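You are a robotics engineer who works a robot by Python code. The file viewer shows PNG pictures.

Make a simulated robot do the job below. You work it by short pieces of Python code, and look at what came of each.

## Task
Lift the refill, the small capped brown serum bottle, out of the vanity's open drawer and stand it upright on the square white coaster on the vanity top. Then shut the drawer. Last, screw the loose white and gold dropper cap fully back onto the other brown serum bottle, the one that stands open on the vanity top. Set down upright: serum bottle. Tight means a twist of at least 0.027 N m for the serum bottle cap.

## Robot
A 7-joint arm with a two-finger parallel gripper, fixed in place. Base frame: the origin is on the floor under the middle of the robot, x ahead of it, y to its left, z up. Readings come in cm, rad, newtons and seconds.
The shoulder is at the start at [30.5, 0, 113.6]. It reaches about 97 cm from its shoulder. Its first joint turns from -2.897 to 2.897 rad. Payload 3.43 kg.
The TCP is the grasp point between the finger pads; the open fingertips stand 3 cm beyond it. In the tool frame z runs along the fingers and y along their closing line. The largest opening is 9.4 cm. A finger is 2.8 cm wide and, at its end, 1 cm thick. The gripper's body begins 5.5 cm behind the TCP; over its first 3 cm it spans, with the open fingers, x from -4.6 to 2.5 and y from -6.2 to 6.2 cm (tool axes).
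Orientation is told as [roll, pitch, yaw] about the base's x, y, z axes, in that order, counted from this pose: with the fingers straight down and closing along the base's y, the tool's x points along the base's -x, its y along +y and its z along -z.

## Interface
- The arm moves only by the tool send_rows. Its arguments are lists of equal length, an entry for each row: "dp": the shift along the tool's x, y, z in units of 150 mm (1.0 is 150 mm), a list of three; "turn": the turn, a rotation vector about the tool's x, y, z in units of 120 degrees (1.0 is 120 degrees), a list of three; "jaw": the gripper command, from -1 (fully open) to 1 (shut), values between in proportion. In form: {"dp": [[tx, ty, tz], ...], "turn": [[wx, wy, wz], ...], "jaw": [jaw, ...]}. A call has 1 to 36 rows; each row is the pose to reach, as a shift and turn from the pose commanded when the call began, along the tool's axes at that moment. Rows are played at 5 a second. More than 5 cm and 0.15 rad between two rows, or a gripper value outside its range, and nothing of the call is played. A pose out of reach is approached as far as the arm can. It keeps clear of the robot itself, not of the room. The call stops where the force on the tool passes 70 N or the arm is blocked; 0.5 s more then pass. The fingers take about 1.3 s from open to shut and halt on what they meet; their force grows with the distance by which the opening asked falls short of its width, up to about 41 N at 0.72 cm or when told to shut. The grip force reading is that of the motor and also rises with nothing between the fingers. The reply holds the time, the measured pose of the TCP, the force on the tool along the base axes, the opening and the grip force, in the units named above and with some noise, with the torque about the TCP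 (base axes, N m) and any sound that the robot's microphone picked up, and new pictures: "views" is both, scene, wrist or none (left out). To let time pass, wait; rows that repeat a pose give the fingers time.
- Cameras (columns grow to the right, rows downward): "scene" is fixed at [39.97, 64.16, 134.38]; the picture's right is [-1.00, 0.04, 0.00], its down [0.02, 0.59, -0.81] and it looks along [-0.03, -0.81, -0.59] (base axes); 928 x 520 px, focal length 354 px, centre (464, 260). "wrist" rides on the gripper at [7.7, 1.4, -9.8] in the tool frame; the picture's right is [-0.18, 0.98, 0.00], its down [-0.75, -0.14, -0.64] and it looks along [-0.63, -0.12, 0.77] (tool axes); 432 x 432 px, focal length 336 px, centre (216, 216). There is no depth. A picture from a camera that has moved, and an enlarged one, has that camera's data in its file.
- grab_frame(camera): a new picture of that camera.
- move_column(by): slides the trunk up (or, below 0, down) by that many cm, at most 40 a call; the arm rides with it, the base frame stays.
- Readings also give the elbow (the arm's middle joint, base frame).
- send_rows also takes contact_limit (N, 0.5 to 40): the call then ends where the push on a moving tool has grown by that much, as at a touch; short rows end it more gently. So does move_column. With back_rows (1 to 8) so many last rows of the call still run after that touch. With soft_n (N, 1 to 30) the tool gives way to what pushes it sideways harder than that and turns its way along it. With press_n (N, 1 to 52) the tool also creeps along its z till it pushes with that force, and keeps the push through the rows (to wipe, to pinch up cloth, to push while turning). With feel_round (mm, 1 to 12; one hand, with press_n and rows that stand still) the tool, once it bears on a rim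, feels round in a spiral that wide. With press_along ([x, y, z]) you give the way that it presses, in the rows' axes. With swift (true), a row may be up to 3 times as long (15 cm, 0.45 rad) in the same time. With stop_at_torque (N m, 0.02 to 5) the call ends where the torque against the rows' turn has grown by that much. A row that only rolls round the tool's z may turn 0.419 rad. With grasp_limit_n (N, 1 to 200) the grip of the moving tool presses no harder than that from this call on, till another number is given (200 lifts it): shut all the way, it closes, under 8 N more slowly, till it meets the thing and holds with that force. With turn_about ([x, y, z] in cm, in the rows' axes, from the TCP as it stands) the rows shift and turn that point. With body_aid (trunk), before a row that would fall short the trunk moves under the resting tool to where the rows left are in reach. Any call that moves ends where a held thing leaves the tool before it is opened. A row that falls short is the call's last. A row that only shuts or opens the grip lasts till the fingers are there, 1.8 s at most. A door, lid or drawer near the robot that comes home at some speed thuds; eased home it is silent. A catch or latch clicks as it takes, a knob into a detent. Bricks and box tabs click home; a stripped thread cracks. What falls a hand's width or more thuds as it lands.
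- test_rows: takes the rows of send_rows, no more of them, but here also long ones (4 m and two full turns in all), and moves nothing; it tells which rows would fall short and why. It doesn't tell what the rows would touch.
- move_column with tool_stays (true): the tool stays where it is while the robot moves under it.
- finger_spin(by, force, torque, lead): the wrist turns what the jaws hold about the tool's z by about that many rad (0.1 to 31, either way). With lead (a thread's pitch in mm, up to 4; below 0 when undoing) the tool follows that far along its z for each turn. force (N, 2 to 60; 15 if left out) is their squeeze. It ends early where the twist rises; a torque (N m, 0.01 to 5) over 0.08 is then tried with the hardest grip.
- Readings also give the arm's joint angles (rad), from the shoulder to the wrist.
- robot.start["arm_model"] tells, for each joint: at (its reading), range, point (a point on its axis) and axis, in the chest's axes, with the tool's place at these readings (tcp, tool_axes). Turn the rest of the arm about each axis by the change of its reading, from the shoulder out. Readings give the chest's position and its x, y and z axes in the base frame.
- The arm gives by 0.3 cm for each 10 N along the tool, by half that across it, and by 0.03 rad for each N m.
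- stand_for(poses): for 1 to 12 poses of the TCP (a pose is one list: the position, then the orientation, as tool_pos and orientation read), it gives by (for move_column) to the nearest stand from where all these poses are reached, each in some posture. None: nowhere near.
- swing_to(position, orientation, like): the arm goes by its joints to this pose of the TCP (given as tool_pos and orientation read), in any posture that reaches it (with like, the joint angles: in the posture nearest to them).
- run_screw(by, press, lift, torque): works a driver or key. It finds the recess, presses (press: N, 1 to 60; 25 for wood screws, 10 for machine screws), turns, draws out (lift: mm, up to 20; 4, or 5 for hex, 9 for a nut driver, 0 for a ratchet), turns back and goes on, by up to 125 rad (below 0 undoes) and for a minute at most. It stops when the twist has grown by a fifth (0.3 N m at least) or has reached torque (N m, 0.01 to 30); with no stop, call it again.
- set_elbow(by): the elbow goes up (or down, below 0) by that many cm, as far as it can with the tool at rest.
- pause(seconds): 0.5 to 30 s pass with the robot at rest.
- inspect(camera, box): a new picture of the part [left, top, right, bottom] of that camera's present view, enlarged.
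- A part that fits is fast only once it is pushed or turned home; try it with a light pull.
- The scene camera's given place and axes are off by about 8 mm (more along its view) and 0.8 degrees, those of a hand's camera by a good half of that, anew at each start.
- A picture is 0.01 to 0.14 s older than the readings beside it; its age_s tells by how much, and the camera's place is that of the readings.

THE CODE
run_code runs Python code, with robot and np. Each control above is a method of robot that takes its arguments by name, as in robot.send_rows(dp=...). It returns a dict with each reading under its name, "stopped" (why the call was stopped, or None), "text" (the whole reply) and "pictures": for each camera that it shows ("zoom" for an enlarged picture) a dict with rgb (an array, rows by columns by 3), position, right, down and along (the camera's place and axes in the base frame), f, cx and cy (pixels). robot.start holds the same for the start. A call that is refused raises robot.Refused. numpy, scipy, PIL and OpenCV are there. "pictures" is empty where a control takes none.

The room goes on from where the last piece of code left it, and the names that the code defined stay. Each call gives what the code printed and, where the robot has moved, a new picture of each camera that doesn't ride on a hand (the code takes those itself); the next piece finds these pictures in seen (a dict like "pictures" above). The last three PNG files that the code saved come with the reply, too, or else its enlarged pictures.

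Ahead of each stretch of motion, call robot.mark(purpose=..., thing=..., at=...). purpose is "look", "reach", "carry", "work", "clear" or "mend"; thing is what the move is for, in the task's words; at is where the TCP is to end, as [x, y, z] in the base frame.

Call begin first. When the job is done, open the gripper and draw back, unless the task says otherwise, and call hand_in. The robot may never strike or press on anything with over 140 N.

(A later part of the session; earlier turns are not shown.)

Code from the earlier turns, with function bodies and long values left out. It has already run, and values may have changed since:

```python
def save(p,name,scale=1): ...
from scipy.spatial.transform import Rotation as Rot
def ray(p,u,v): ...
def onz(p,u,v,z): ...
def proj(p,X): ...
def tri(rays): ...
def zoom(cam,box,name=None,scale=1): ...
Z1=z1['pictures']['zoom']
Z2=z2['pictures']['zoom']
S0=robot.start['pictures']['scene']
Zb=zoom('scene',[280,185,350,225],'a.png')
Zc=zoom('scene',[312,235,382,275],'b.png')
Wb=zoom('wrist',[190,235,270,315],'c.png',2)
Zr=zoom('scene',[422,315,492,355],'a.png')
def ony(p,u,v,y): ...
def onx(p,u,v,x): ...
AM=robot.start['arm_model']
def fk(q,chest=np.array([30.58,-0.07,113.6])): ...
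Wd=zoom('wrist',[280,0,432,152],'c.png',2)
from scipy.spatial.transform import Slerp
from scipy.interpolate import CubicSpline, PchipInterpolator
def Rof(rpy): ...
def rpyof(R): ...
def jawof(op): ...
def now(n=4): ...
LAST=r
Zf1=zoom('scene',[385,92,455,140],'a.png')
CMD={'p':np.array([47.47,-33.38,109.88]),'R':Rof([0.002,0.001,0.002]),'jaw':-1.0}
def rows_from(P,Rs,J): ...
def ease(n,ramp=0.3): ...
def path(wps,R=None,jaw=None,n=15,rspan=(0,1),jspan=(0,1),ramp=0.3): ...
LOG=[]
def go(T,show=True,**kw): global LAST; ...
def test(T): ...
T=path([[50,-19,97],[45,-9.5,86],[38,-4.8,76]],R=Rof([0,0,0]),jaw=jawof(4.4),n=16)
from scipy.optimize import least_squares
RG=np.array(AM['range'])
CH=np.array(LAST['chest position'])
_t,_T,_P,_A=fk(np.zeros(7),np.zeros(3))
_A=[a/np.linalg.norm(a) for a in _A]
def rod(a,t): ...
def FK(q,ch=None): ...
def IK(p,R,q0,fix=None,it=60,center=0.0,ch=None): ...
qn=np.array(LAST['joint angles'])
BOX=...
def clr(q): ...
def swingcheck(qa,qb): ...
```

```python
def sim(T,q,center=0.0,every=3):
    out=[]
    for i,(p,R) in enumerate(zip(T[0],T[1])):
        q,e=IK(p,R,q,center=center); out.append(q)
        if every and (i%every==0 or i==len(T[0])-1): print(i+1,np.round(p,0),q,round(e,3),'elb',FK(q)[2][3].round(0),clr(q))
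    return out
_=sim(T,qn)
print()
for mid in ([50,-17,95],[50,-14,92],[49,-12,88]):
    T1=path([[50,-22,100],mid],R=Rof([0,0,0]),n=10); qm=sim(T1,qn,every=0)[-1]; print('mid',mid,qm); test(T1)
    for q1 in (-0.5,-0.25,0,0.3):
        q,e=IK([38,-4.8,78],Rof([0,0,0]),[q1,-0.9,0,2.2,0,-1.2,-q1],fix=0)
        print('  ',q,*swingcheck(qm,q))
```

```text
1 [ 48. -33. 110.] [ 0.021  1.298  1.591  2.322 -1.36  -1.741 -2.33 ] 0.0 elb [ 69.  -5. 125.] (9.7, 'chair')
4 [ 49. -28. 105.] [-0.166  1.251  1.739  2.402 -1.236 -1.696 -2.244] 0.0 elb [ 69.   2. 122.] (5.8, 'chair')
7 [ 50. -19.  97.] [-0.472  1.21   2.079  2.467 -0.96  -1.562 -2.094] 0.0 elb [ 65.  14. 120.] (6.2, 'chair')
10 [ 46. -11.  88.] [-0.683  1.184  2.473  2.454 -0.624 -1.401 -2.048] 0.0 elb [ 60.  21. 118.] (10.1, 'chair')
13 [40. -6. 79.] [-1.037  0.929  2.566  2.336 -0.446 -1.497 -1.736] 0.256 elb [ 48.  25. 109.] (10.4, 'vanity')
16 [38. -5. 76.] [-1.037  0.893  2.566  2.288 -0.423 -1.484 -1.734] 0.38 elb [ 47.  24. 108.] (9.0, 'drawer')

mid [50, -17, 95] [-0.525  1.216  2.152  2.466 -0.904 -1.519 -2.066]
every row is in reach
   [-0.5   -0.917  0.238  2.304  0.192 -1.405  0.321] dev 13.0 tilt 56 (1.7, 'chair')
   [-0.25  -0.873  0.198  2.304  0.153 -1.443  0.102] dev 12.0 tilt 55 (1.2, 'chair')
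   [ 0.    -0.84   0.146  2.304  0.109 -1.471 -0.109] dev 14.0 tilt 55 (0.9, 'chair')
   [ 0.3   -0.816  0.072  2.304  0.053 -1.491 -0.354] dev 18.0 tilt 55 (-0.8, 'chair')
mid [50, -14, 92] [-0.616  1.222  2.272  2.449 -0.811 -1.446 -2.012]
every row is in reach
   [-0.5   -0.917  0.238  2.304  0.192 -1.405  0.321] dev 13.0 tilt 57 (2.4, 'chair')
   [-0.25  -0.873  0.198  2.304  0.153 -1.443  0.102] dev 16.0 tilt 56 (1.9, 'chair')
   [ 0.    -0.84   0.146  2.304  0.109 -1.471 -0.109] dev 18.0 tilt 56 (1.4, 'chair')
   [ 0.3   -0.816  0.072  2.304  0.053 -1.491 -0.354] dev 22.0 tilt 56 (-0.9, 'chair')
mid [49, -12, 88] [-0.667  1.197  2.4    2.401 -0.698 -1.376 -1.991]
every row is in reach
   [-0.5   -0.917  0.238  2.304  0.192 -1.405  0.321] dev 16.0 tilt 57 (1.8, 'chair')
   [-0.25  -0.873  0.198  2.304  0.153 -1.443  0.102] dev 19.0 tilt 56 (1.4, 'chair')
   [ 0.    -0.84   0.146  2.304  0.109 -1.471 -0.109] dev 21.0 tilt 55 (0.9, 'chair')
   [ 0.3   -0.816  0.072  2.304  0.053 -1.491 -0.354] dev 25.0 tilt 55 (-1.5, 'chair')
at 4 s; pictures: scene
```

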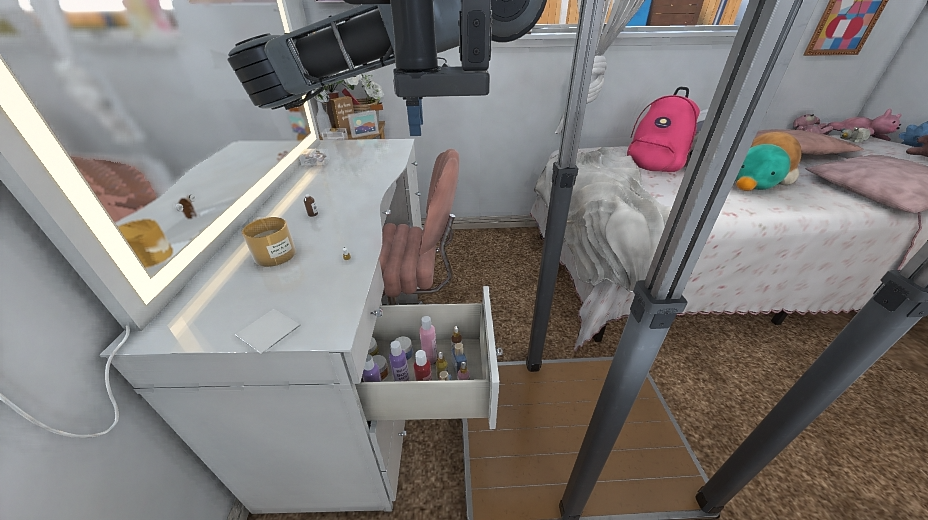

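```python
res=[]
for tgt in ([40,-6,84],[42,-8,84],[41,-4.5,84],[38,-4.5,84],[39,-5,86],[43,-5,86]):
  for q1 in (-0.8,-0.65,-0.5,-0.35,-0.2,0):
    q,e=IK(tgt,Rof([0,0,0]),[q1,-0.9,0,2.2,0,-1.2,-q1],fix=0)
    s=swingcheck(qn,q); print(tgt,q,round(e,3),*s)
q,e=IK([41,-4.5,84],Rof([0,0,0]),[-0.5,-0.9,0,2.2,0,-1.2,.5],fix=0)
for s in np.linspace(0,1,11):
    x=qn+(q-qn)*s;t,T_,P,A=FK(x);print(t.round(0),'wr',P[5].round(0),'elb',P[3].round(0),clr(x))
```

```text
[40, -6, 84] [-0.8   -0.994  0.381  2.456  0.319 -1.501  0.562] 0.0 dev 22.0 tilt 51 (0.3, 'post')
[40, -6, 84] [-0.65  -0.946  0.364  2.456  0.294 -1.545  0.423] 0.0 dev 20.0 tilt 50 (4.4, 'post')
[40, -6, 84] [-0.5   -0.902  0.339  2.456  0.264 -1.584  0.288] 0.0 dev 18.0 tilt 49 (7.9, 'vanity')
[40, -6, 84] [-0.35  -0.863  0.306  2.456  0.232 -1.617  0.158] 0.0 dev 16.0 tilt 48 (8.4, 'vanity')
[40, -6, 84] [-0.2   -0.83   0.266  2.456  0.196 -1.644  0.032] 0.0 dev 14.0 tilt 48 (7.2, 'chair')
[40, -6, 84] [ 0.    -0.795  0.205  2.456  0.147 -1.672 -0.13 ] 0.0 dev 12.0 tilt 48 (4.7, 'chair')
[42, -8, 84] [-0.8   -0.966  0.473  2.425  0.386 -1.52   0.496] 0.0 dev 21.0 tilt 48 (0.7, 'post')
[42, -8, 84] [-0.65  -0.906  0.455  2.425  0.354 -1.574  0.357] 0.0 dev 19.0 tilt 47 (4.8, 'post')
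[42, -8, 84] [-0.5   -0.851  0.426  2.425  0.317 -1.62   0.225] 0.0 dev 17.0 tilt 46 (7.3, 'vanity')
[42, -8, 84] [-0.35  -0.803  0.388  2.425  0.277 -1.659  0.098] 0.0 dev 16.0 tilt 46 (7.7, 'chair')
[42, -8, 84] [-0.2   -0.763  0.341  2.425  0.235 -1.69  -0.023] 0.0 dev 14.0 tilt 46 (6.6, 'chair')
[42, -8, 84] [ 0.    -0.72   0.268  2.425  0.177 -1.722 -0.176] 0.0 dev 12.0 tilt 46 (4.5, 'chair')
[41, -4.5, 84] [-0.8   -0.94   0.368  2.454  0.296 -1.55   0.569] 0.0 dev 22.0 tilt 49 (1.6, 'post')
[41, -4.5, 84] [-0.65  -0.895  0.342  2.454  0.266 -1.589  0.435] 0.0 dev 20.0 tilt 49 (5.3, 'post')
[41, -4.5, 84] [-0.5   -0.856  0.308  2.454  0.232 -1.622  0.306] 0.0 dev 19.0 tilt 48 (7.4, 'vanity')
[41, -4.5, 84] [-0.35  -0.823  0.268  2.454  0.196 -1.649  0.181] 0.0 dev 17.0 tilt 48 (7.8, 'vanity')
[41, -4.5, 84] [-0.2   -0.796  0.222  2.454  0.159 -1.671  0.059] 0.0 dev 15.0 tilt 48 (8.3, 'vanity')
[41, -4.5, 84] [ 0.    -0.769  0.153  2.454  0.107 -1.692 -0.098] 0.0 dev 13.0 tilt 48 (6.2, 'chair')
[38, -4.5, 84] [-0.8   -1.025  0.298  2.478  0.256 -1.478  0.617] 0.0 dev 23.0 tilt 53 (-0.0, 'post')
[38, -4.5, 84] [-0.65  -0.987  0.284  2.478  0.237 -1.514  0.476] 0.0 dev 21.0 tilt 52 (4.1, 'post')
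[38, -4.5, 84] [-0.5   -0.952  0.263  2.478  0.214 -1.545  0.339] 0.0 dev 19.0 tilt 51 (8.0, 'vanity')
[38, -4.5, 84] [-0.35  -0.921  0.237  2.478  0.189 -1.573  0.205] 0.0 dev 17.0 tilt 51 (8.6, 'vanity')
[38, -4.5, 84] [-0.2   -0.894  0.205  2.478  0.16  -1.596  0.074] 0.0 dev 14.0 tilt 51 (7.5, 'chair')
[38, -4.5, 84] [ 0.    -0.866  0.156  2.478  0.119 -1.62  -0.096] 0.0 dev 12.0 tilt 51 (4.8, 'chair')
[39, -5, 86] [-0.8   -1.017  0.352  2.524  0.299 -1.539  0.599] 0.0 dev 22.0 tilt 51 (-0.0, 'post')
[39, -5, 86] [-0.65  -0.972  0.335  2.524  0.276 -1.58   0.459] 0.0 dev 20.0 tilt 51 (4.1, 'post')
[39, -5, 86] [-0.5   -0.931  0.31   2.524  0.248 -1.617  0.323] 0.0 dev 18.0 tilt 50 (8.5, 'post')
[39, -5, 86] [-0.35  -0.895  0.278  2.524  0.217 -1.648  0.19 ] 0.0 dev 16.0 tilt 49 (9.5, 'chair')
[39, -5, 86] [-0.2   -0.864  0.24   2.524  0.183 -1.674  0.061] 0.0 dev 14.0 tilt 49 (7.8, 'chair')
[39, -5, 86] [ 0.    -0.832  0.182  2.524  0.135 -1.701 -0.106] 0.0 dev 11.0 tilt 49 (5.5, 'chair')
[43, -5, 86] [-0.8   -0.893  0.447  2.485  0.345 -1.64   0.533] 0.0 dev 21.0 tilt 47 (2.6, 'post')
[43, -5, 86] [-0.65  -0.841  0.413  2.485  0.306 -1.684  0.401] 0.0 dev 19.0 tilt 46 (6.1, 'post')
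[43, -5, 86] [-0.5   -0.795  0.369  2.485  0.264 -1.721  0.276] 0.0 dev 18.0 tilt 46 (8.6, 'vanity')
[43, -5, 86] [-0.35  -0.758  0.318  2.485  0.22  -1.75   0.155] 0.0 dev 16.0 tilt 46 (8.9, 'vanity')
[43, -5, 86] [-0.2   -0.727  0.26   2.485  0.176 -1.773  0.04 ] 0.0 dev 14.0 tilt 46 (9.3, 'vanity')
[43, -5, 86] [ 0.    -0.698  0.175  2.485  0.115 -1.795 -0.109] 0.0 dev 12.0 tilt 46 (7.5, 'chair')
[ 47. -33. 110.] wr [ 47. -33. 131.] elb [ 69.  -5. 125.] (10.2, 'chair')
[ 47. -37. 111.] wr [ 49. -32. 131.] elb [ 66.  -3. 118.] (10.9, 'chair')
[ 49. -39. 112.] wr [ 52. -30. 130.] elb [ 62.  -2. 111.] (12.4, 'chair')
[ 53. -40. 113.] wr [ 54. -27. 129.] elb [ 57.  -0. 105.] (14.2, 'chair')
[ 57. -38. 112.] wr [ 56. -23. 127.] elb [ 50.  -0. 100.] (15.9, 'chair')
[ 61. -34. 110.] wr [ 57. -20. 123.] elb [42. -0. 97.] (15.3, 'chair')
[ 64. -29. 105.] wr [ 57. -16. 119.] elb [34. -2. 95.] (12.3, 'chair')
[ 64. -22.  99.] wr [ 56. -12. 115.] elb [26. -4. 96.] (10.9, 'chair')
[ 60. -15.  93.] wr [ 52.  -8. 111.] elb [19. -7. 98.] (10.9, 'vanity')
[52. -9. 87.] wr [ 47.  -6. 107.] elb [ 12. -11. 101.] (7.4, 'vanity')
[41. -4. 84.] wr [ 41.  -5. 105.] elb [  7. -14. 106.] (9.6, 'post')
at 4 s; pictures: none, as the robot has not moved
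```

```python
tgt=[39.5,-4.8,85]
q,e=IK(tgt,Rof([0,0,0]),[-0.27,-0.9,0,2.2,0,-1.2,.3],fix=0); print(q,e,swingcheck(qn,q))
robot.mark(purpose='reach',thing='refill serum bottle',at=[38,-4.5,61])
try:
    r=robot.swing_to(position=tgt,orientation=[0,0,0],like=q.tolist()); LAST=r; print(r['text'],r['stopped'])
    CMD.update(p=np.array(tgt,float),R=Rof([0,0,0]))
    W1=robot.grab_frame(camera='wrist')['pictures']['wrist']; save(W1,'w.png',2)
except robot.Refused as ex: print('refused',ex)
```

```text
[-0.27  -0.859  0.249  2.494  0.189 -1.65   0.121] 7.421619876885945e-05 ('dev', 15.0, 'tilt', 49, (8.8, 'chair'))
time: 11.1
tool_pos: [39.42, -4.74, 85.01]
orientation: [0.002, 0.0, 0.004]
ft_force: [-0.2, -0.2, 0.6]
torque: [0.01, 0.0, -0.01]
opening: 9.41
grip_force: 0.2
joint angles: [-0.253, -0.859, 0.246, 2.501, 0.187, -1.655, 0.103]
elbow: [3.57, -7.88, 106.49]
trunk travel left (down, up): [-47.1, 1.9]
chest position: [30.68, -0.08, 135.57]
chest axes: [[1.0, 0.0, -0.0008], [0.0, 1.0, 0.0], [0.0008, 0.0, 1.0]] None
at 11 s; pictures: scene, w.png
```

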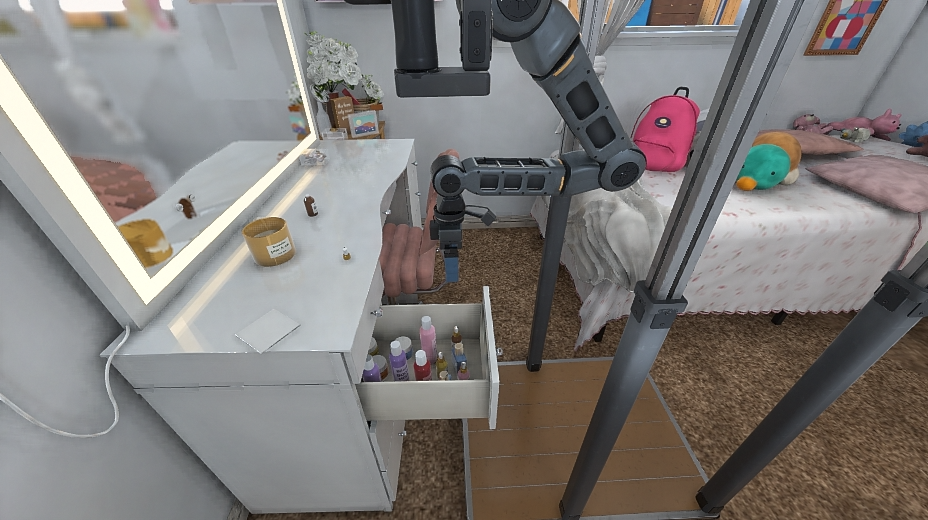

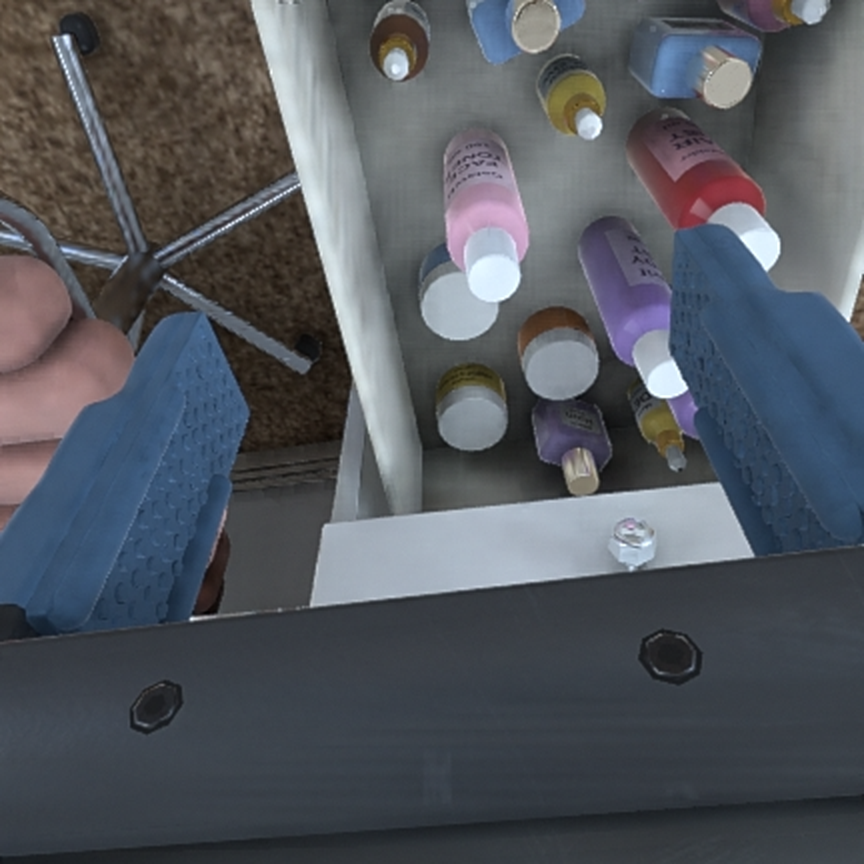

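```python
P1=LAST
Zf2=zoom('scene',[420,240,490,288],'a.png')
for y in (-4.7,4.7,5.7): print(proj(Zf2,[39.42,-4.74+y,82.01]))
W1r=zoom('wrist',[165,0,325,160],'b.png',2)
Zg3=zoom('scene',[400,190,540,310],'c.png')
print(proj(Zg3,W1['position']),proj(Zg3,[39.42,-4.74,85]))
```

```text
[467.5   164.246]
[475.253 417.161]
[476.162 446.82 ]
[549.869 142.032] [401.129 287.537]
at 11 s; pictures: a.png, b.png, c.png
```

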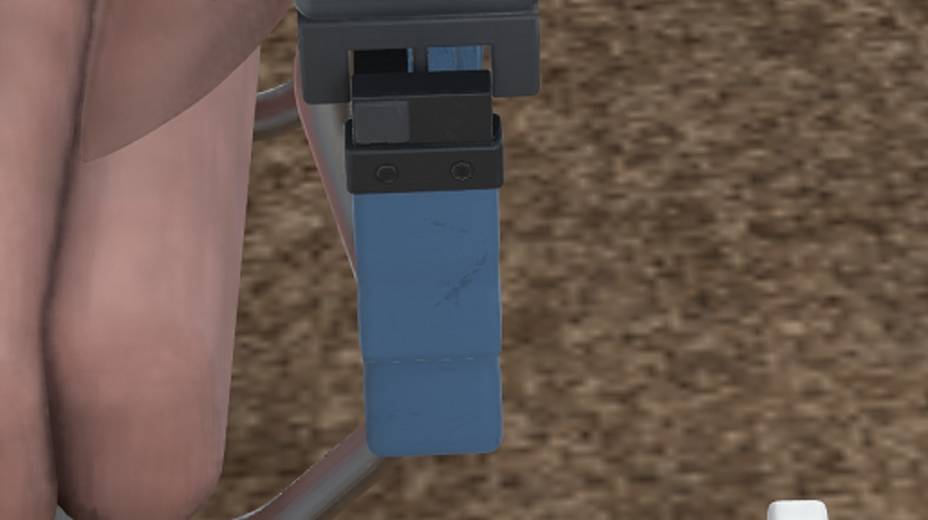

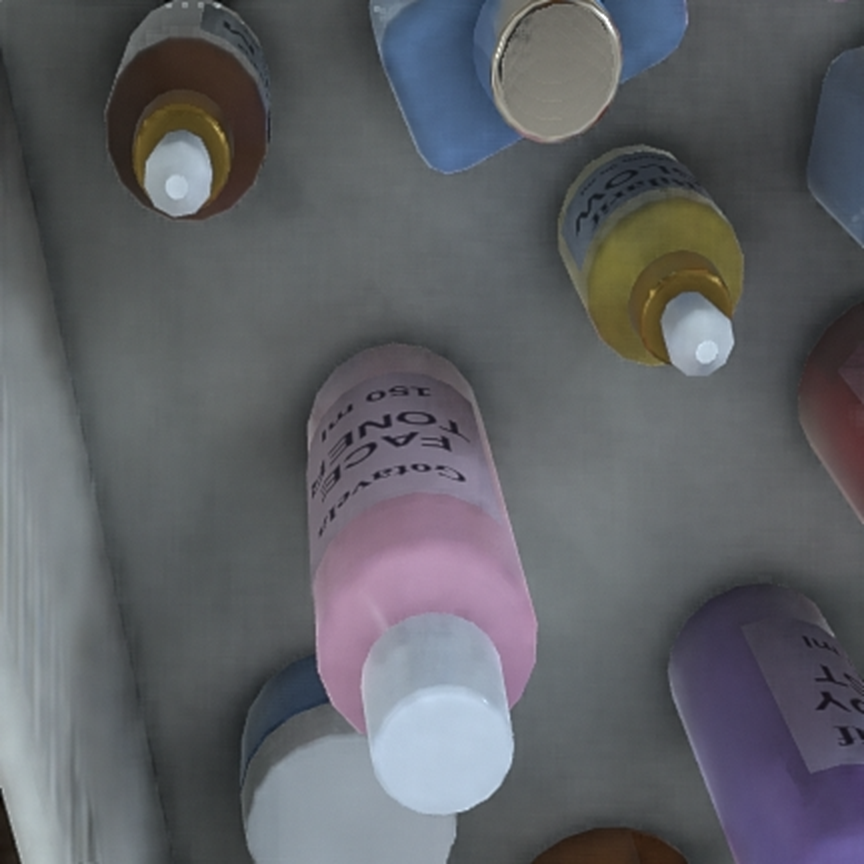

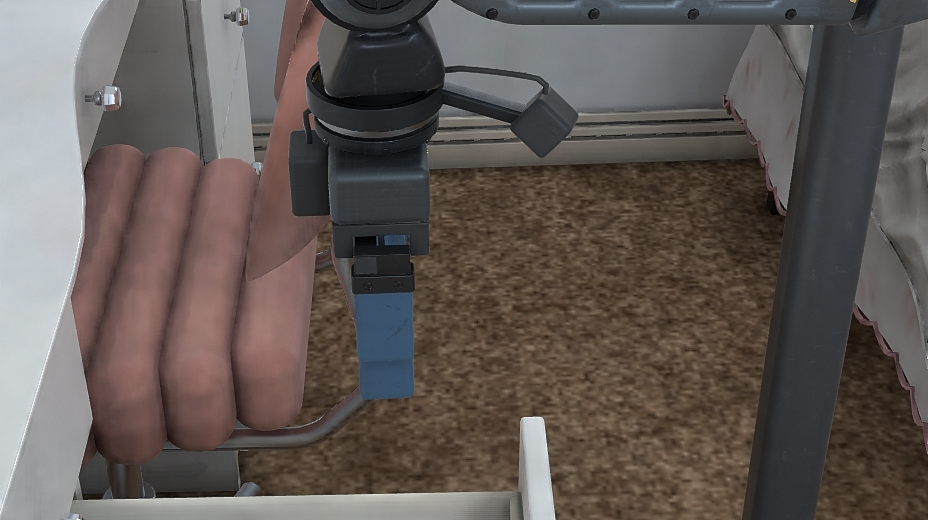

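```python
OBS=[]; TOOLOBS=[]
def meta(p): return {k:(np.array(v,float) if k in('position','right','down','along') else v) for k,v in p.items() if k!='rgb'}
def isscene(p): return abs(p['position'][1]-64.16)<0.1
def ob(name,p,u,v,s=1.5): OBS.append((name,meta(p),u,v,s))
def tob(pose,xt,p,u,v,s): TOOLOBS.append((np.array(pose[0])+Rof(pose[1])@np.array(xt),meta(p),u,v,s))
CAL=np.zeros(12)
def corr(p,c=None):
    c=CAL if c is None else c; c=c[:6] if isscene(p) else c[6:]
    M=np.array([p['right'],p['down'],p['along']]).T; M2=M@Rot.from_rotvec(c[3:]).as_matrix()
    q=dict(p); q.update(position=np.array(p['position'])+M@c[:3],right=M2[:,0],down=M2[:,1],along=M2[:,2]); return q
PT={}
def solve(show=True):
    global CAL
    names=sorted({o[0] for o in OBS if sum(x[0]==o[0] for x in OBS)>1})
    X0=[tri([ray(corr(o[1]),o[2],o[3]) for o in OBS if o[0]==n])[0] for n in names]
    sig=np.r_[.5,.5,.9,[np.radians(.5)]*3,.3,.3,.5,[np.radians(.3)]*3]
    def f(x):
        c=x[:12]; X=dict(zip(names,x[12:].reshape(-1,3))); r=list(c/sig)
        for n,p,u,v,s in OBS:
            if n in X:
                d=np.linalg.norm(X0[names.index(n)]-p['position']); se=s if isscene(p) else np.hypot(s,p['f']*np.hypot(0.03/d,0.0007))
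                r+=list((proj(corr(p,c),X[n])-[u,v])/se)
        for Xw,p,u,v,s in TOOLOBS: r+=list((proj(corr(p,c),Xw)-[u,v])/s)
        return np.array(r)
    s=least_squares(f,np.r_[CAL,np.ravel(X0)],loss='soft_l1',x_scale=np.r_[sig,np.ones(3*len(names))]); CAL=s.x[:12]; PT.update(zip(names,s.x[12:].reshape(-1,3)))
    if show:
        print('scene',CAL[:3],np.degrees(CAL[3:6]),'wrist',CAL[6:9],np.degrees(CAL[9:])); print('res',f(s.x)[12:].round(1))
        C=np.linalg.inv(s.jac.T@s.jac); sd=np.sqrt(np.diag(C))[12:].reshape(-1,3)
        for n,e in zip(names,sd): print(n,PT[n],e.round(2))
pA=([47.49,-33.35,109.83],[0.002,0.001,0.002]); pB=([39.42,-4.74,85.01],[0.002,0,0.004])
tob(pA,[0,5.7,3],Zf1,417,477,4); tob(pA,[1.4,-4.7,3],Zf1,500,354,5); tob(pB,[0,5.7,3],Zf2,434,454,4)
ob('refill',Zr,455,152);ob('refill',W1r,88,93.5,.7)
ob('yellow',Zr,254,486);ob('yellow',W1r,353.5,175.5,.7)
ob('blue',Zr,489,402);ob('blue',W1r,278,35,1)
ob('pink',Zr,63,52);ob('pink',W1r,222,377,1)
ob('lab1',Zb,416,246);ob('lab1',Wb,252.5,235);ob('lab2',Zb,453,372);ob('lab2',Wb,248,148.5)
ob('neckbase',Zb,371,151,2);ob('neckbase',Wb,215.5,312,2)
ob('uknob',Z1,298,107,1.5);ob('uknob',W1,316.5,270.5,1.5)
ob('jar',Wd,395,124,3);ob('jar',W1,280.5,184.5,1);ob('jar',Z1,293,270,3)
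solve()
for xt in ([1.4,4.7,3],[-1.4,4.7,3],[1.4,-4.7,3],[-1.4,-4.7,3]):
    X=np.array(pB[0])+Rof(pB[1])@xt; print(xt,proj(W1,X)*2,proj(corr(W1),X)*2)
WfR=zoom('wrist',[310,100,390,180],'a.png',2);WfL=zoom('wrist',[65,140,145,220],'b.png',2)
```

```text
scene [ 0.447 -0.008 -0.285] [0.099 0.373 0.519] wrist [-0.019 -0.094  0.451] [0.181 0.061 0.03 ]
res [ 0.1  0.  -0.   0.1 -0.  -0.   0.  -0.   0.1  0.  -0.   0.1 -0.  -0.   0.  -0.1 -0.  -0.   0.  -0.1  0.1  0.1  0.   0.3 -0.1 -0.2  0.  -0.4  0.1
  0.1 -0.1  0.2  0.3 -0.  -0.2 -0.3 -0.7 -0.2  0.5  0.2 -0.4 -0.1 -0.1 -0. ]
blue [38.087  0.289 58.818] [0.17 0.28 0.36]
jar [60.945  0.813 53.741] [0.3  0.34 0.44]
lab1 [ 82.124 -36.524  84.091] [0.22 0.37 0.27]
lab2 [ 82.085 -36.497  80.712] [0.24 0.38 0.29]
neckbase [ 83.106 -37.858  85.951] [0.23 0.38 0.27]
pink [46.637 -3.199 66.037] [0.15 0.29 0.3 ]
refill [38.588 -6.411 59.233] [0.17 0.31 0.38]
uknob [57.402  1.485 73.435] [0.18 0.29 0.28]
yellow [42.974  2.602 59.261] [0.16 0.27 0.35]
[1.4, 4.7, 3] [656.015 233.373] [663.686 233.579]
[-1.4, 4.7, 3] [652.749 350.099] [659.462 353.934]
[1.4, -4.7, 3] [210.982 309.688] [204.055 312.508]
[-1.4, -4.7, 3] [256.209 410.102] [251.232 415.672]
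at 11 s; pictures: a.png, b.png
```

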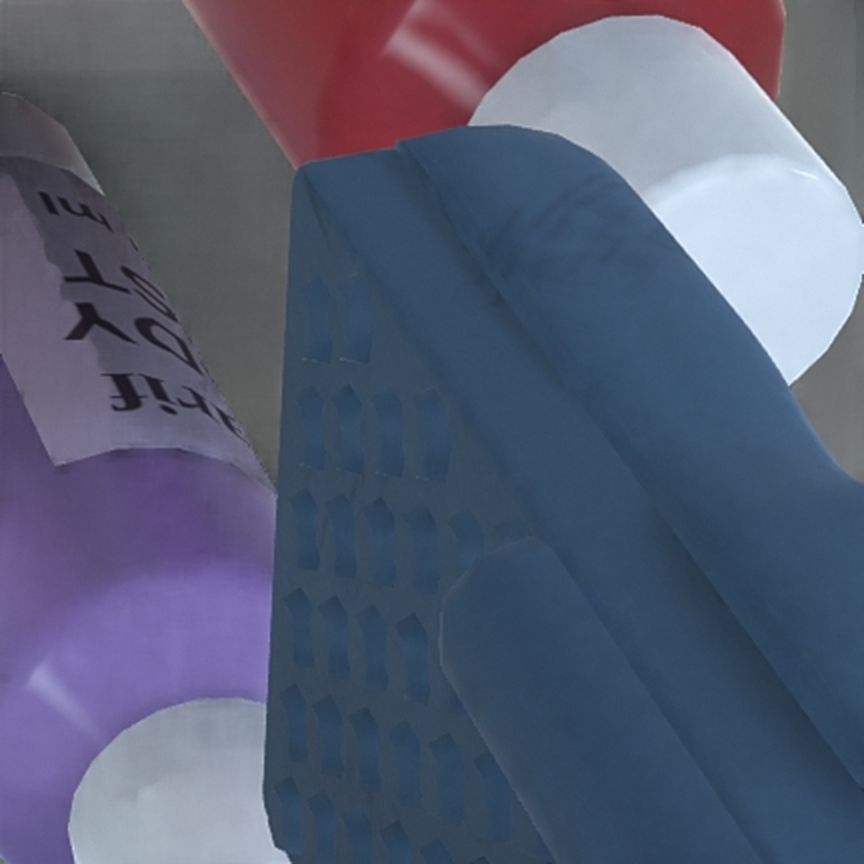

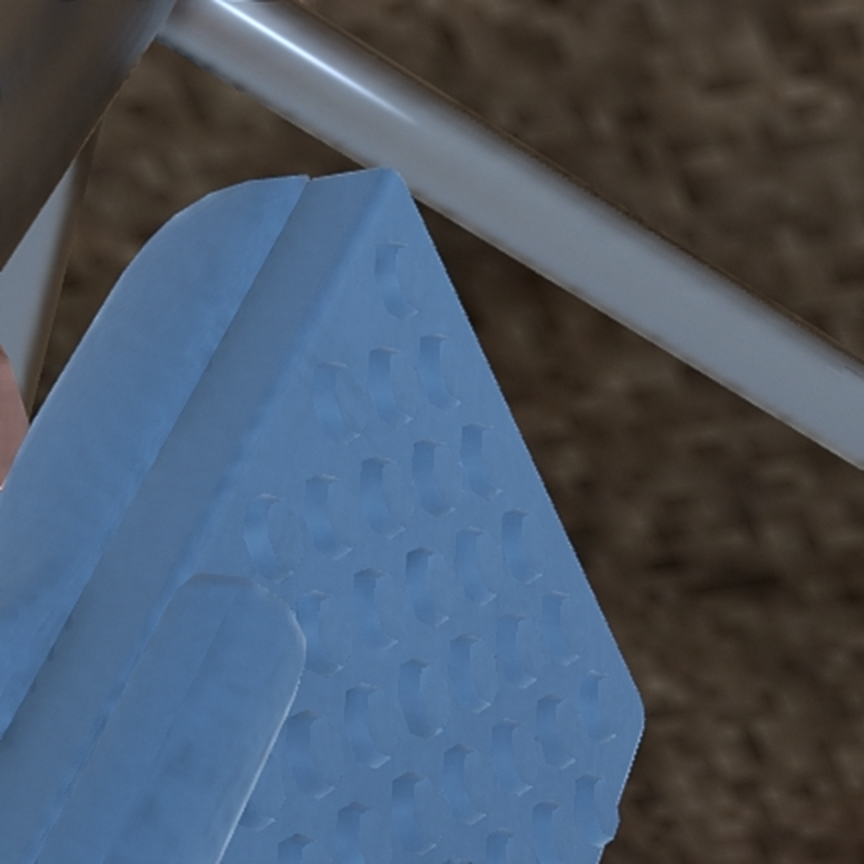

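```python
for xt,p,u,v in (([1.35,4.705,3],WfR,294,163),([-1.35,4.705,3],WfR,262,835),([1.35,-4.705,3],WfL,397,166),([-1.35,-4.705,3],WfL,650,715)):
    tob(pB,xt,p,u/2,v/2,5)
solve()
def report():
    z1c=corr(Z1); zr=corr(Zr); Xr=PT['refill']
    print('collar top',ony(zr,456,220,Xr[1]),'collar bot',ony(zr,458,263,Xr[1]),'shoulder',ony(zr,459,300,Xr[1]))
    D=(Xr-[0,0,3]-zr['position'])@zr['along'];print('collar dia',80/4608*D,'body',138/4608*(D+2))
    yc=PT['uknob'][1]
    for z in (63,64,65): print('walls',z,onz(z1c,630,77,z),onz(z1c,640,331,z),(onz(z1c,630,77,z)[1]+onz(z1c,640,331,z)[1])/2-yc)
    for z in (66,67,68): print('front',z,onz(z1c,645,21,z),onz(z1c,678,334,z),(onz(z1c,645,21,z)[1]+onz(z1c,678,334,z)[1])/2-yc)
    print('knob',ony(z1c,690,233,yc),ony(z1c,699,233,yc))
    w1=corr(W1)
    for z in (63,64,65): print('far wall top edge wrist',onz(w1,251/2,1,z),onz(w1,340/2,320/2,z))
    for z in (49,50,51): print('floor line',onz(corr(W1r),60/2,350/2,z),onz(zr,300,313,z))
report()
```

```text
scene [ 0.439  0.041 -0.   ] [0.131 0.315 0.671] wrist [-0.105 -0.106  0.734] [ 0.077  0.073 -0.05 ]
res [-0.3 -0.1  0.  -0.3 -0.  -0.   0.  -0.  -0.1 -0.   0.  -0.2  0.1  0.  -0.   0.1  0.1  0.1 -0.   0.2  0.2  0.2  0.   0.5 -0.  -0.1  0.  -0.1  0.3
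  0.3 -0.2  0.5  0.5 -0.1 -0.6 -0.2 -0.7  0.   0.4 -0.4 -0.6 -0.6  1.1  0.2 -0.3  0.5 -0.1 -2.5  0.4  0.2  0.1  0.2]
blue [38.254  0.128 58.76 ] [0.12 0.1  0.25]
jar [61.114  0.627 53.65 ] [0.29 0.23 0.35]
lab1 [ 82.104 -36.603  84.158] [0.21 0.2  0.17]
lab2 [ 82.076 -36.58   80.786] [0.22 0.22 0.18]
neckbase [ 83.074 -37.926  86.02 ] [0.21 0.21 0.18]
pink [46.756 -3.332 66.013] [0.12 0.09 0.18]
refill [38.753 -6.535 59.211] [0.12 0.12 0.27]
uknob [57.48   1.331 73.389] [0.18 0.15 0.19]
yellow [43.127  2.434 59.211] [0.13 0.1  0.23]
collar top [38.766 -6.535 57.032] collar bot [38.748 -6.535 55.628] shoulder [38.748 -6.535 54.402]
collar dia 1.7910089223757848 body 3.149386224431562
walls 63 [ 31.277 -11.629  63.   ] [32.872 14.658 63.   ] 0.18313712413672345
walls 64 [ 31.393 -10.566  64.   ] [32.965 15.352 64.   ] 1.0617461637757932
walls 65 [31.509 -9.503 65.   ] [33.059 16.046 65.   ] 1.940355203414863
front 66 [ 29.607 -15.762  66.   ] [30.586 17.114 66.   ] -0.6555198761492251
front 67 [ 29.753 -14.593  67.   ] [30.717 17.803 67.   ] 0.2739248036143165
front 68 [ 29.898 -13.423  68.   ] [30.848 18.492 68.   ] 1.2033694833778652
knob [27.234  1.331 57.103] [26.472  1.331 57.053]
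far wall top edge wrist [ 34.7  -11.31  63.  ] [ 49.201 -11.653  63.   ]
far wall top edge wrist [ 34.617 -11.063  64.   ] [ 48.653 -11.395  64.   ]
far wall top edge wrist [ 34.534 -10.817  65.   ] [ 48.105 -11.137  65.   ]
floor line [ 43.595 -10.824  49.   ] [ 42.532 -11.115  49.   ]
floor line [ 43.34  -10.665  50.   ] [ 42.497 -10.233  50.   ]
floor line [ 43.086 -10.505  51.   ] [42.462 -9.35  51.   ]
at 11 s; pictures: none, as the robot has not moved
```

```python
robot.mark(purpose='reach',thing='refill serum bottle',at=[38.75,-6.53,58.9])
T=path([[38.75,-6.53,74],[38.75,-6.53,67]],R=Rof([0,0,0]),jaw=jawof(3.5),n=9); test(T)
r=go(T,views='wrist'); W2=r['pictures']['wrist']; save(W2,'w.png',2)
pC=(r['tool_pos'],r['orientation'])
print(proj(corr(W2),PT['refill'])*2,proj(corr(W2),PT['pink'])*2)
Zf3=zoom('scene',[410,270,510,360],'a.png')
```

```text
every row is in reach
time: 13.4
tool_pos: [38.72, -6.57, 66.89]
orientation: [0.003, -0.001, 0.004]
ft_force: [0.2, -0.5, -0.1]
torque: [-0.02, 0.0, 0.0]
opening: 3.67
grip_force: 0.0
joint angles: [-0.265, -0.763, 0.223, 1.957, 0.168, -1.208, 0.038]
elbow: [6.53, -7.3, 103.77]
joints allow a turn about the tool's z of: [5.585, -0.698]
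trunk travel left (down, up): [-47.1, 1.9]
chest position: [30.64, 0.0, 135.42]
chest axes: [[1.0, 0.0, -0.0009], [0.0, 1.0, 0.0], [0.0009, 0.0, 1.0]]
stopped: None cmd [38.75 -6.53 67.  ] [0. 0. 0.]
[437.216 240.575] [616.102 621.445]
at 13 s; pictures: scene, w.png, a.png
```

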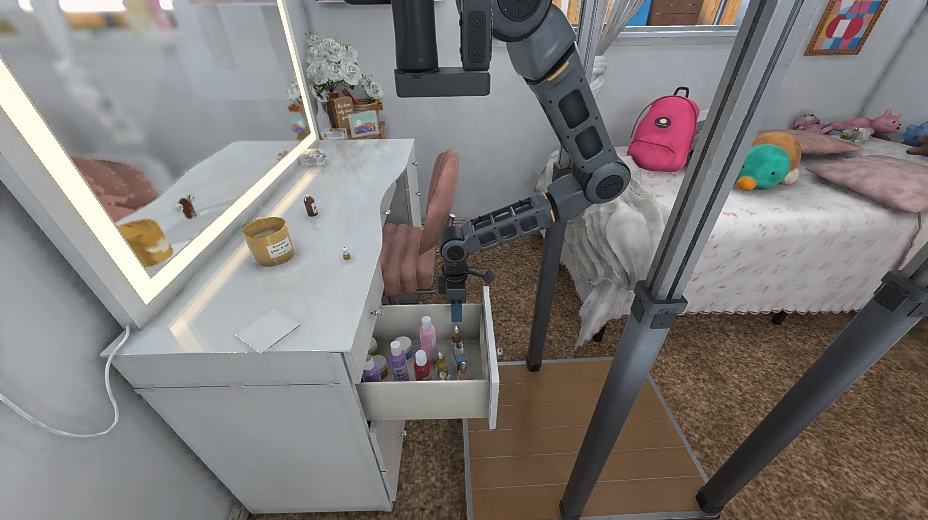

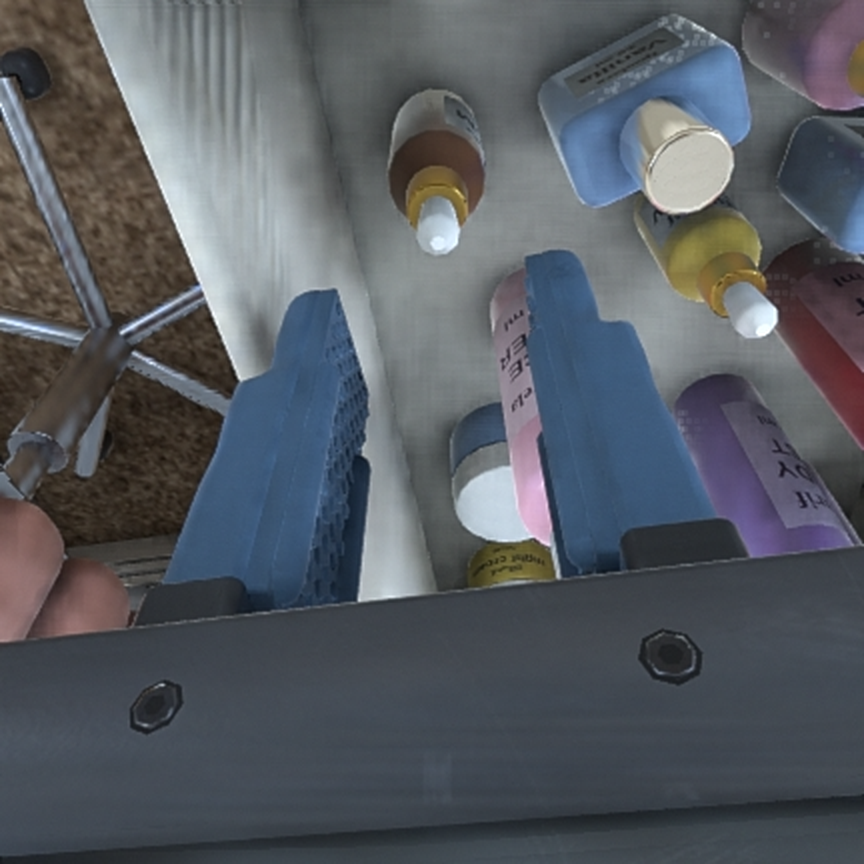

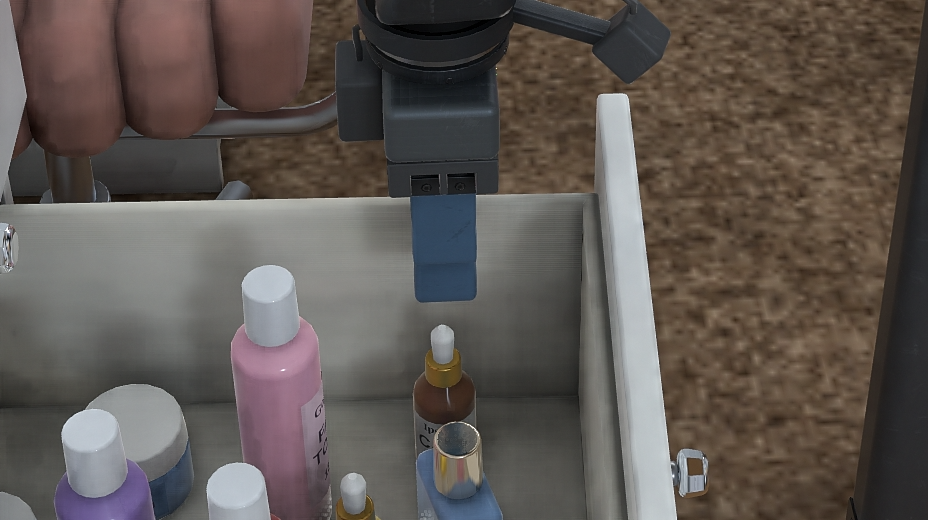

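```python
W2r=zoom('wrist',[175,40,265,130],'a.png',2)
ob('yellow',W2,761/2,323/2,.7);ob('blue',W2,687/2,168/2,.7);ob('refill',W2,438/2,242/2,.5)
tob(pC,[0,3.67/2+1,3],Zf3,446,301,2.5)
solve(); report()
c=corr(Zf3)
for y in (-5.2,-4,-3.3): print('cam low',ony(c,628,82,y))
print('body low',ony(c,443,196,-6.57+5.2),ony(c,443,196,-6.57+4.5))
w2=corr(W2)
for z in (62.5,63,64): print('far wall top edge wrist',onz(w2,85/2,1,z),onz(w2,237/2,378/2,z),onz(corr(W1),251/2,1,z))
```

```text
scene [ 0.477 -0.11  -0.179] [0.01  0.273 0.729] wrist [-0.068 -0.121  0.726] [ 0.004 -0.072 -0.042]
res [-0.5 -0.4  1.   0.1  0.1  0.3 -1.  -0.5  0.   0.1 -0.5 -0.4 -0.  -0.   0.  -0.1  0.1  0.1 -0.   0.2  0.2  0.2  0.   0.5 -0.  -0.   0.  -0.1  0.2
  0.3 -0.2  0.5  0.5 -0.1 -0.5 -0.3 -0.8 -0.   0.5  1.7  0.3  0.5 -0.5 -1.   0.5 -0.2 -0.5 -0.6  1.4 -0.2 -0.4  0.4 -0.1 -2.6  0.5  0.3  0.3  0.1
 -0.6 -0.3]
blue [38.31   0.084 58.541] [0.07 0.05 0.12]
jar [61.283  0.568 53.453] [0.22 0.18 0.29]
lab1 [ 82.254 -36.722  84.094] [0.17 0.16 0.13]
lab2 [ 82.237 -36.706  80.705] [0.17 0.17 0.14]
neckbase [ 83.222 -38.046  85.962] [0.17 0.17 0.14]
pink [46.841 -3.371 65.873] [0.08 0.07 0.11]
refill [38.823 -6.554 59.061] [0.08 0.05 0.15]
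uknob [57.588  1.306 73.314] [0.15 0.14 0.17]
yellow [43.206  2.38  58.976] [0.08 0.06 0.11]
collar top [38.833 -6.554 56.855] collar bot [38.816 -6.554 55.443] shoulder [38.818 -6.554 54.21 ]
collar dia 1.7966695380636941 body 3.1591507864932056
walls 63 [ 31.331 -11.488  63.   ] [32.922 14.781 63.   ] 0.34008167517831334
walls 64 [ 31.445 -10.43   64.   ] [33.014 15.472 64.   ] 1.2148448915480423
walls 65 [31.559 -9.372 65.   ] [33.105 16.164 65.   ] 2.089608107917782
front 66 [ 29.657 -15.622  66.   ] [30.627 17.23  66.   ] -0.5020429190921951
front 67 [ 29.801 -14.457  67.   ] [30.757 17.916 67.   ] 0.4232699957901169
front 68 [ 29.944 -13.292  68.   ] [30.886 18.602 68.   ] 1.3485829106724254
knob [27.256  1.306 56.887] [26.491  1.306 56.835]
far wall top edge wrist [ 34.707 -11.342  63.   ] [ 49.222 -11.714  63.   ]
far wall top edge wrist [ 34.624 -11.093  64.   ] [ 48.673 -11.453  64.   ]
far wall top edge wrist [ 34.54  -10.844  65.   ] [ 48.124 -11.192  65.   ]
floor line [ 43.62 -10.9   49.  ] [ 42.614 -10.949  49.   ]
floor line [ 43.365 -10.738  50.   ] [ 42.578 -10.07   50.   ]
floor line [ 43.11  -10.576  51.   ] [42.541 -9.191 51.   ]
cam low [30.267 -5.2   75.677]
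cam low [30.426 -4.    76.695]
cam low [30.519 -3.3   77.288]
body low [38.679 -1.37  72.814] [38.67  -2.07  72.156]
far wall top edge wrist [ 31.946 -11.509  62.5  ] [ 39.94  -11.822  62.5  ] [ 34.749 -11.467  62.5  ]
far wall top edge wrist [ 31.921 -11.282  63.   ] [ 39.622 -11.583  63.   ] [ 34.707 -11.342  63.   ]
far wall top edge wrist [ 31.872 -10.829  64.   ] [ 38.986 -11.107  64.   ] [ 34.624 -11.093  64.   ]
at 13 s; pictures: a.png
```

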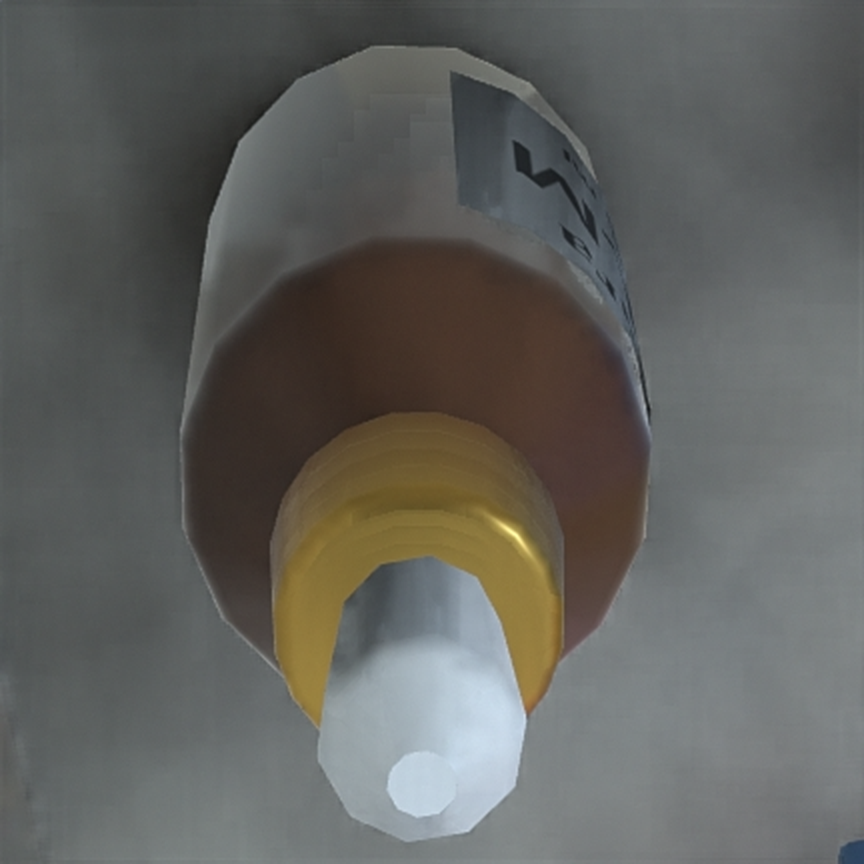

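```python
T=path([[38.85,-6.53,58.85]],n=7)
r=go(T,contact_limit=6)
if not r['stopped']:
    r=go(([CMD['p']],[CMD['R']],[1.0]),grasp_limit_n=20,views='wrist'); W3=r['pictures']['wrist']; save(W3,'w.png',2)
Zf4=zoom('scene',[410,280,510,370],'a.png')
```

```text
time: 17.1
tool_pos: [39.01, -6.5, 58.79]
orientation: [0.001, -0.002, 0.003]
ft_force: [-0.6, 0.9, 0.7]
torque: [0.05, -0.01, -0.01]
opening: 3.67
grip_force: 0.0
joint angles: [-0.272, -0.651, 0.218, 1.663, 0.155, -1.026, 0.014]
elbow: [10.33, -6.1, 101.19]
joints allow a turn about the tool's z of: [5.585, -5.934]
trunk travel left (down, up): [-47.1, 1.9]
chest position: [30.64, 0.0, 135.43]
chest axes: [[1.0, 0.0, -0.0009], [0.0, 1.0, 0.0], [0.0009, 0.0, 1.0]]
stopped: None cmd [38.85 -6.53 58.85] [0. 0. 0.]
time: 18.7
tool_pos: [39.02, -6.5, 58.75]
orientation: [0.003, 0.001, 0.004]
ft_force: [-0.3, 0.7, 0.1]
mean force: [-0.1, 0.06, -0.23]
torque: [-0.01, -0.06, 0.02]
opening: 1.82
grip_force: 18.1
joint angles: [-0.272, -0.649, 0.218, 1.662, 0.155, -1.03, 0.012]
elbow: [10.22, -6.41, 101.05]
joints allow a turn about the tool's z of: [5.585, -5.934]
trunk travel left (down, up): [-47.1, 1.9]
chest position: [30.65, 0.0, 135.43]
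chest axes: [[1.0, 0.0, -0.0009], [0.0, 1.0, 0.0], [0.0009, 0.0, 1.0]]
stopped: None cmd [38.85 -6.53 58.85] [0. 0. 0.]
at 19 s; pictures: scene, w.png, a.png
```

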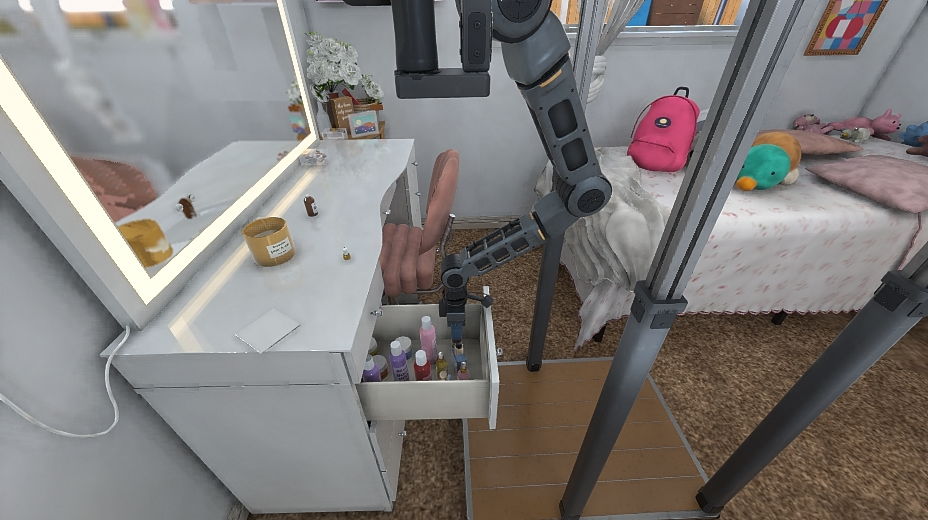

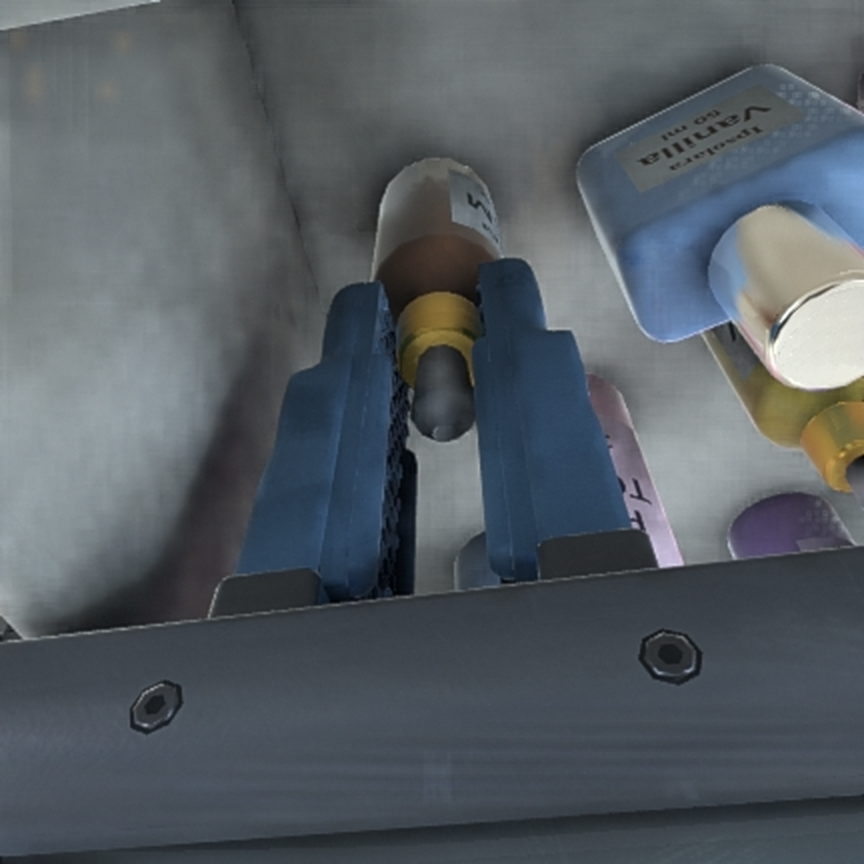

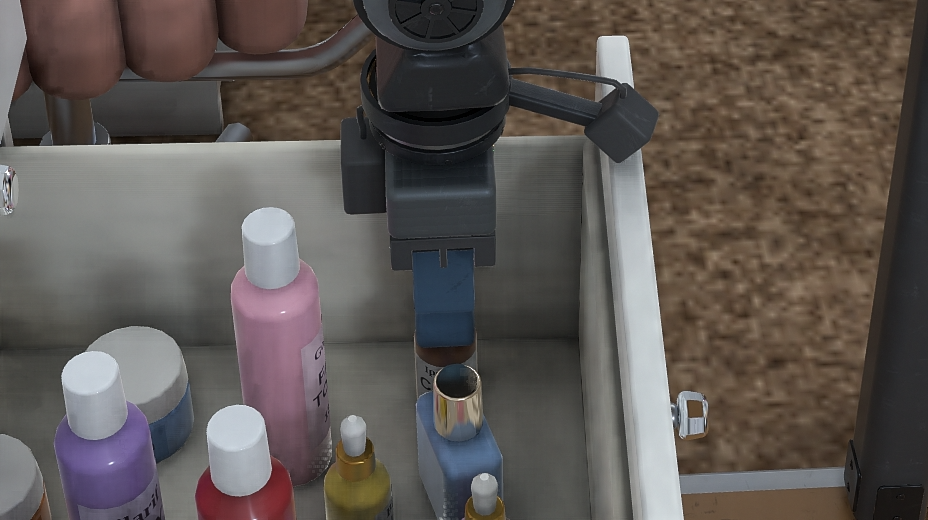

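```python
pD=(LAST['tool_pos'],LAST['orientation'])
W3r=zoom('wrist',[140,70,300,230],None)
print('bottle bottom',tri([ray(corr(Zb),440,375),ray(corr(Wb),209,153)]))
zt=79.85
cs=[onz(corr(Z2),*uv,zt+0.4) for uv in[(361,372),(437,417),(323,499),(248,448)]]; CO=np.mean(cs,0); print(np.array(cs),CO)
print('corner',onz(corr(Z2),582,498,zt),'cap',onz(corr(Zc),467,298,zt))
print('refill base near edge',onx(corr(W3),438/2,157/2,38.82-1.5),onx(corr(W2r),415/2,46/2,38.82-1.5))
T=path([[38.9,-6.5,70],[39.8,-6,79],[46,-2.5,88.5],[55,2.5,93],[67,8.5,93.8],[CO[0],CO[1],93]],n=24,ramp=0.25); test(T)
_=sim(T,np.array(LAST['joint angles']),every=2)
```

```text
bottle bottom (array([ 83.128, -38.06 ,  79.888]), [0.04, 0.04])
[[78.746  5.803 80.25 ]
 [71.446 10.858 80.25 ]
 [76.654 17.974 80.25 ]
 [83.779 13.118 80.25 ]] [77.656 11.938 80.25 ]
corner [59.567 18.504 79.85 ] cap [ 67.047 -13.142  79.85 ]
refill base near edge [37.32  -6.166 49.322] [37.32  -6.245 49.741]
every row is in reach
1 [39. -7. 59.] [-0.268 -0.652  0.215  1.67   0.152 -1.035  0.018] 0.0 elb [ 10.  -6. 101.] (-6.0, 'drawer')
3 [39. -7. 62.] [-0.264 -0.688  0.215  1.763  0.153 -1.093  0.025] 0.0 elb [  9.  -7. 102.] (-4.2, 'drawer')
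5 [39. -7. 67.] [-0.256 -0.757  0.221  1.96   0.161 -1.22   0.038] 0.0 elb [  7.  -7. 104.] (-3.0, 'drawer')
7 [39. -6. 75.] [-0.25  -0.819  0.237  2.19   0.176 -1.389  0.054] 0.0 elb [  5.  -8. 105.] (2.7, 'drawer')
9 [41. -5. 82.] [-0.254 -0.813  0.256  2.39   0.185 -1.595  0.08 ] 0.0 elb [  5.  -8. 105.] (9.7, 'drawer')
11 [45. -3. 87.] [-0.284 -0.671  0.253  2.506  0.163 -1.849  0.129] 0.0 elb [ 10.  -7. 102.] (12.6, 'vanity')
13 [50. -0. 91.] [-0.917 -0.581  0.599  2.521  0.348 -2.001  0.549] 0.0 elb [ 20. -17. 100.] (11.6, 'vanity')
15 [56.  3. 93.] [-1.561 -0.627  1.023  2.427  0.583 -1.996  0.901] 0.0 elb [ 34. -22. 102.] (1.8, 'chair')
17 [63.  7. 94.] [-1.91  -0.601  1.317  2.269  0.649 -2.006  0.952] 0.0 elb [ 41. -19. 102.] (3.0, 'chair')
19 [70.  9. 94.] [-2.203 -0.604  1.584  2.074  0.671 -1.986  0.926] 0.0 elb [ 47. -16. 103.] (6.2, 'chair')
21 [75. 11. 93.] [-2.387 -0.665  1.722  1.899  0.707 -1.92   0.908] 0.0 elb [ 52. -15. 104.] (9.6, 'chair')
23 [77. 12. 93.] [-2.455 -0.697  1.767  1.815  0.724 -1.883  0.896] 0.0 elb [ 53. -14. 105.] (11.1, 'vanity')
24 [78. 12. 93.] [-2.466 -0.703  1.774  1.8    0.727 -1.877  0.893] 0.0 elb [ 54. -14. 106.] (11.0, 'vanity')
at 19 s; pictures: scene, 049_zoom.png
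```

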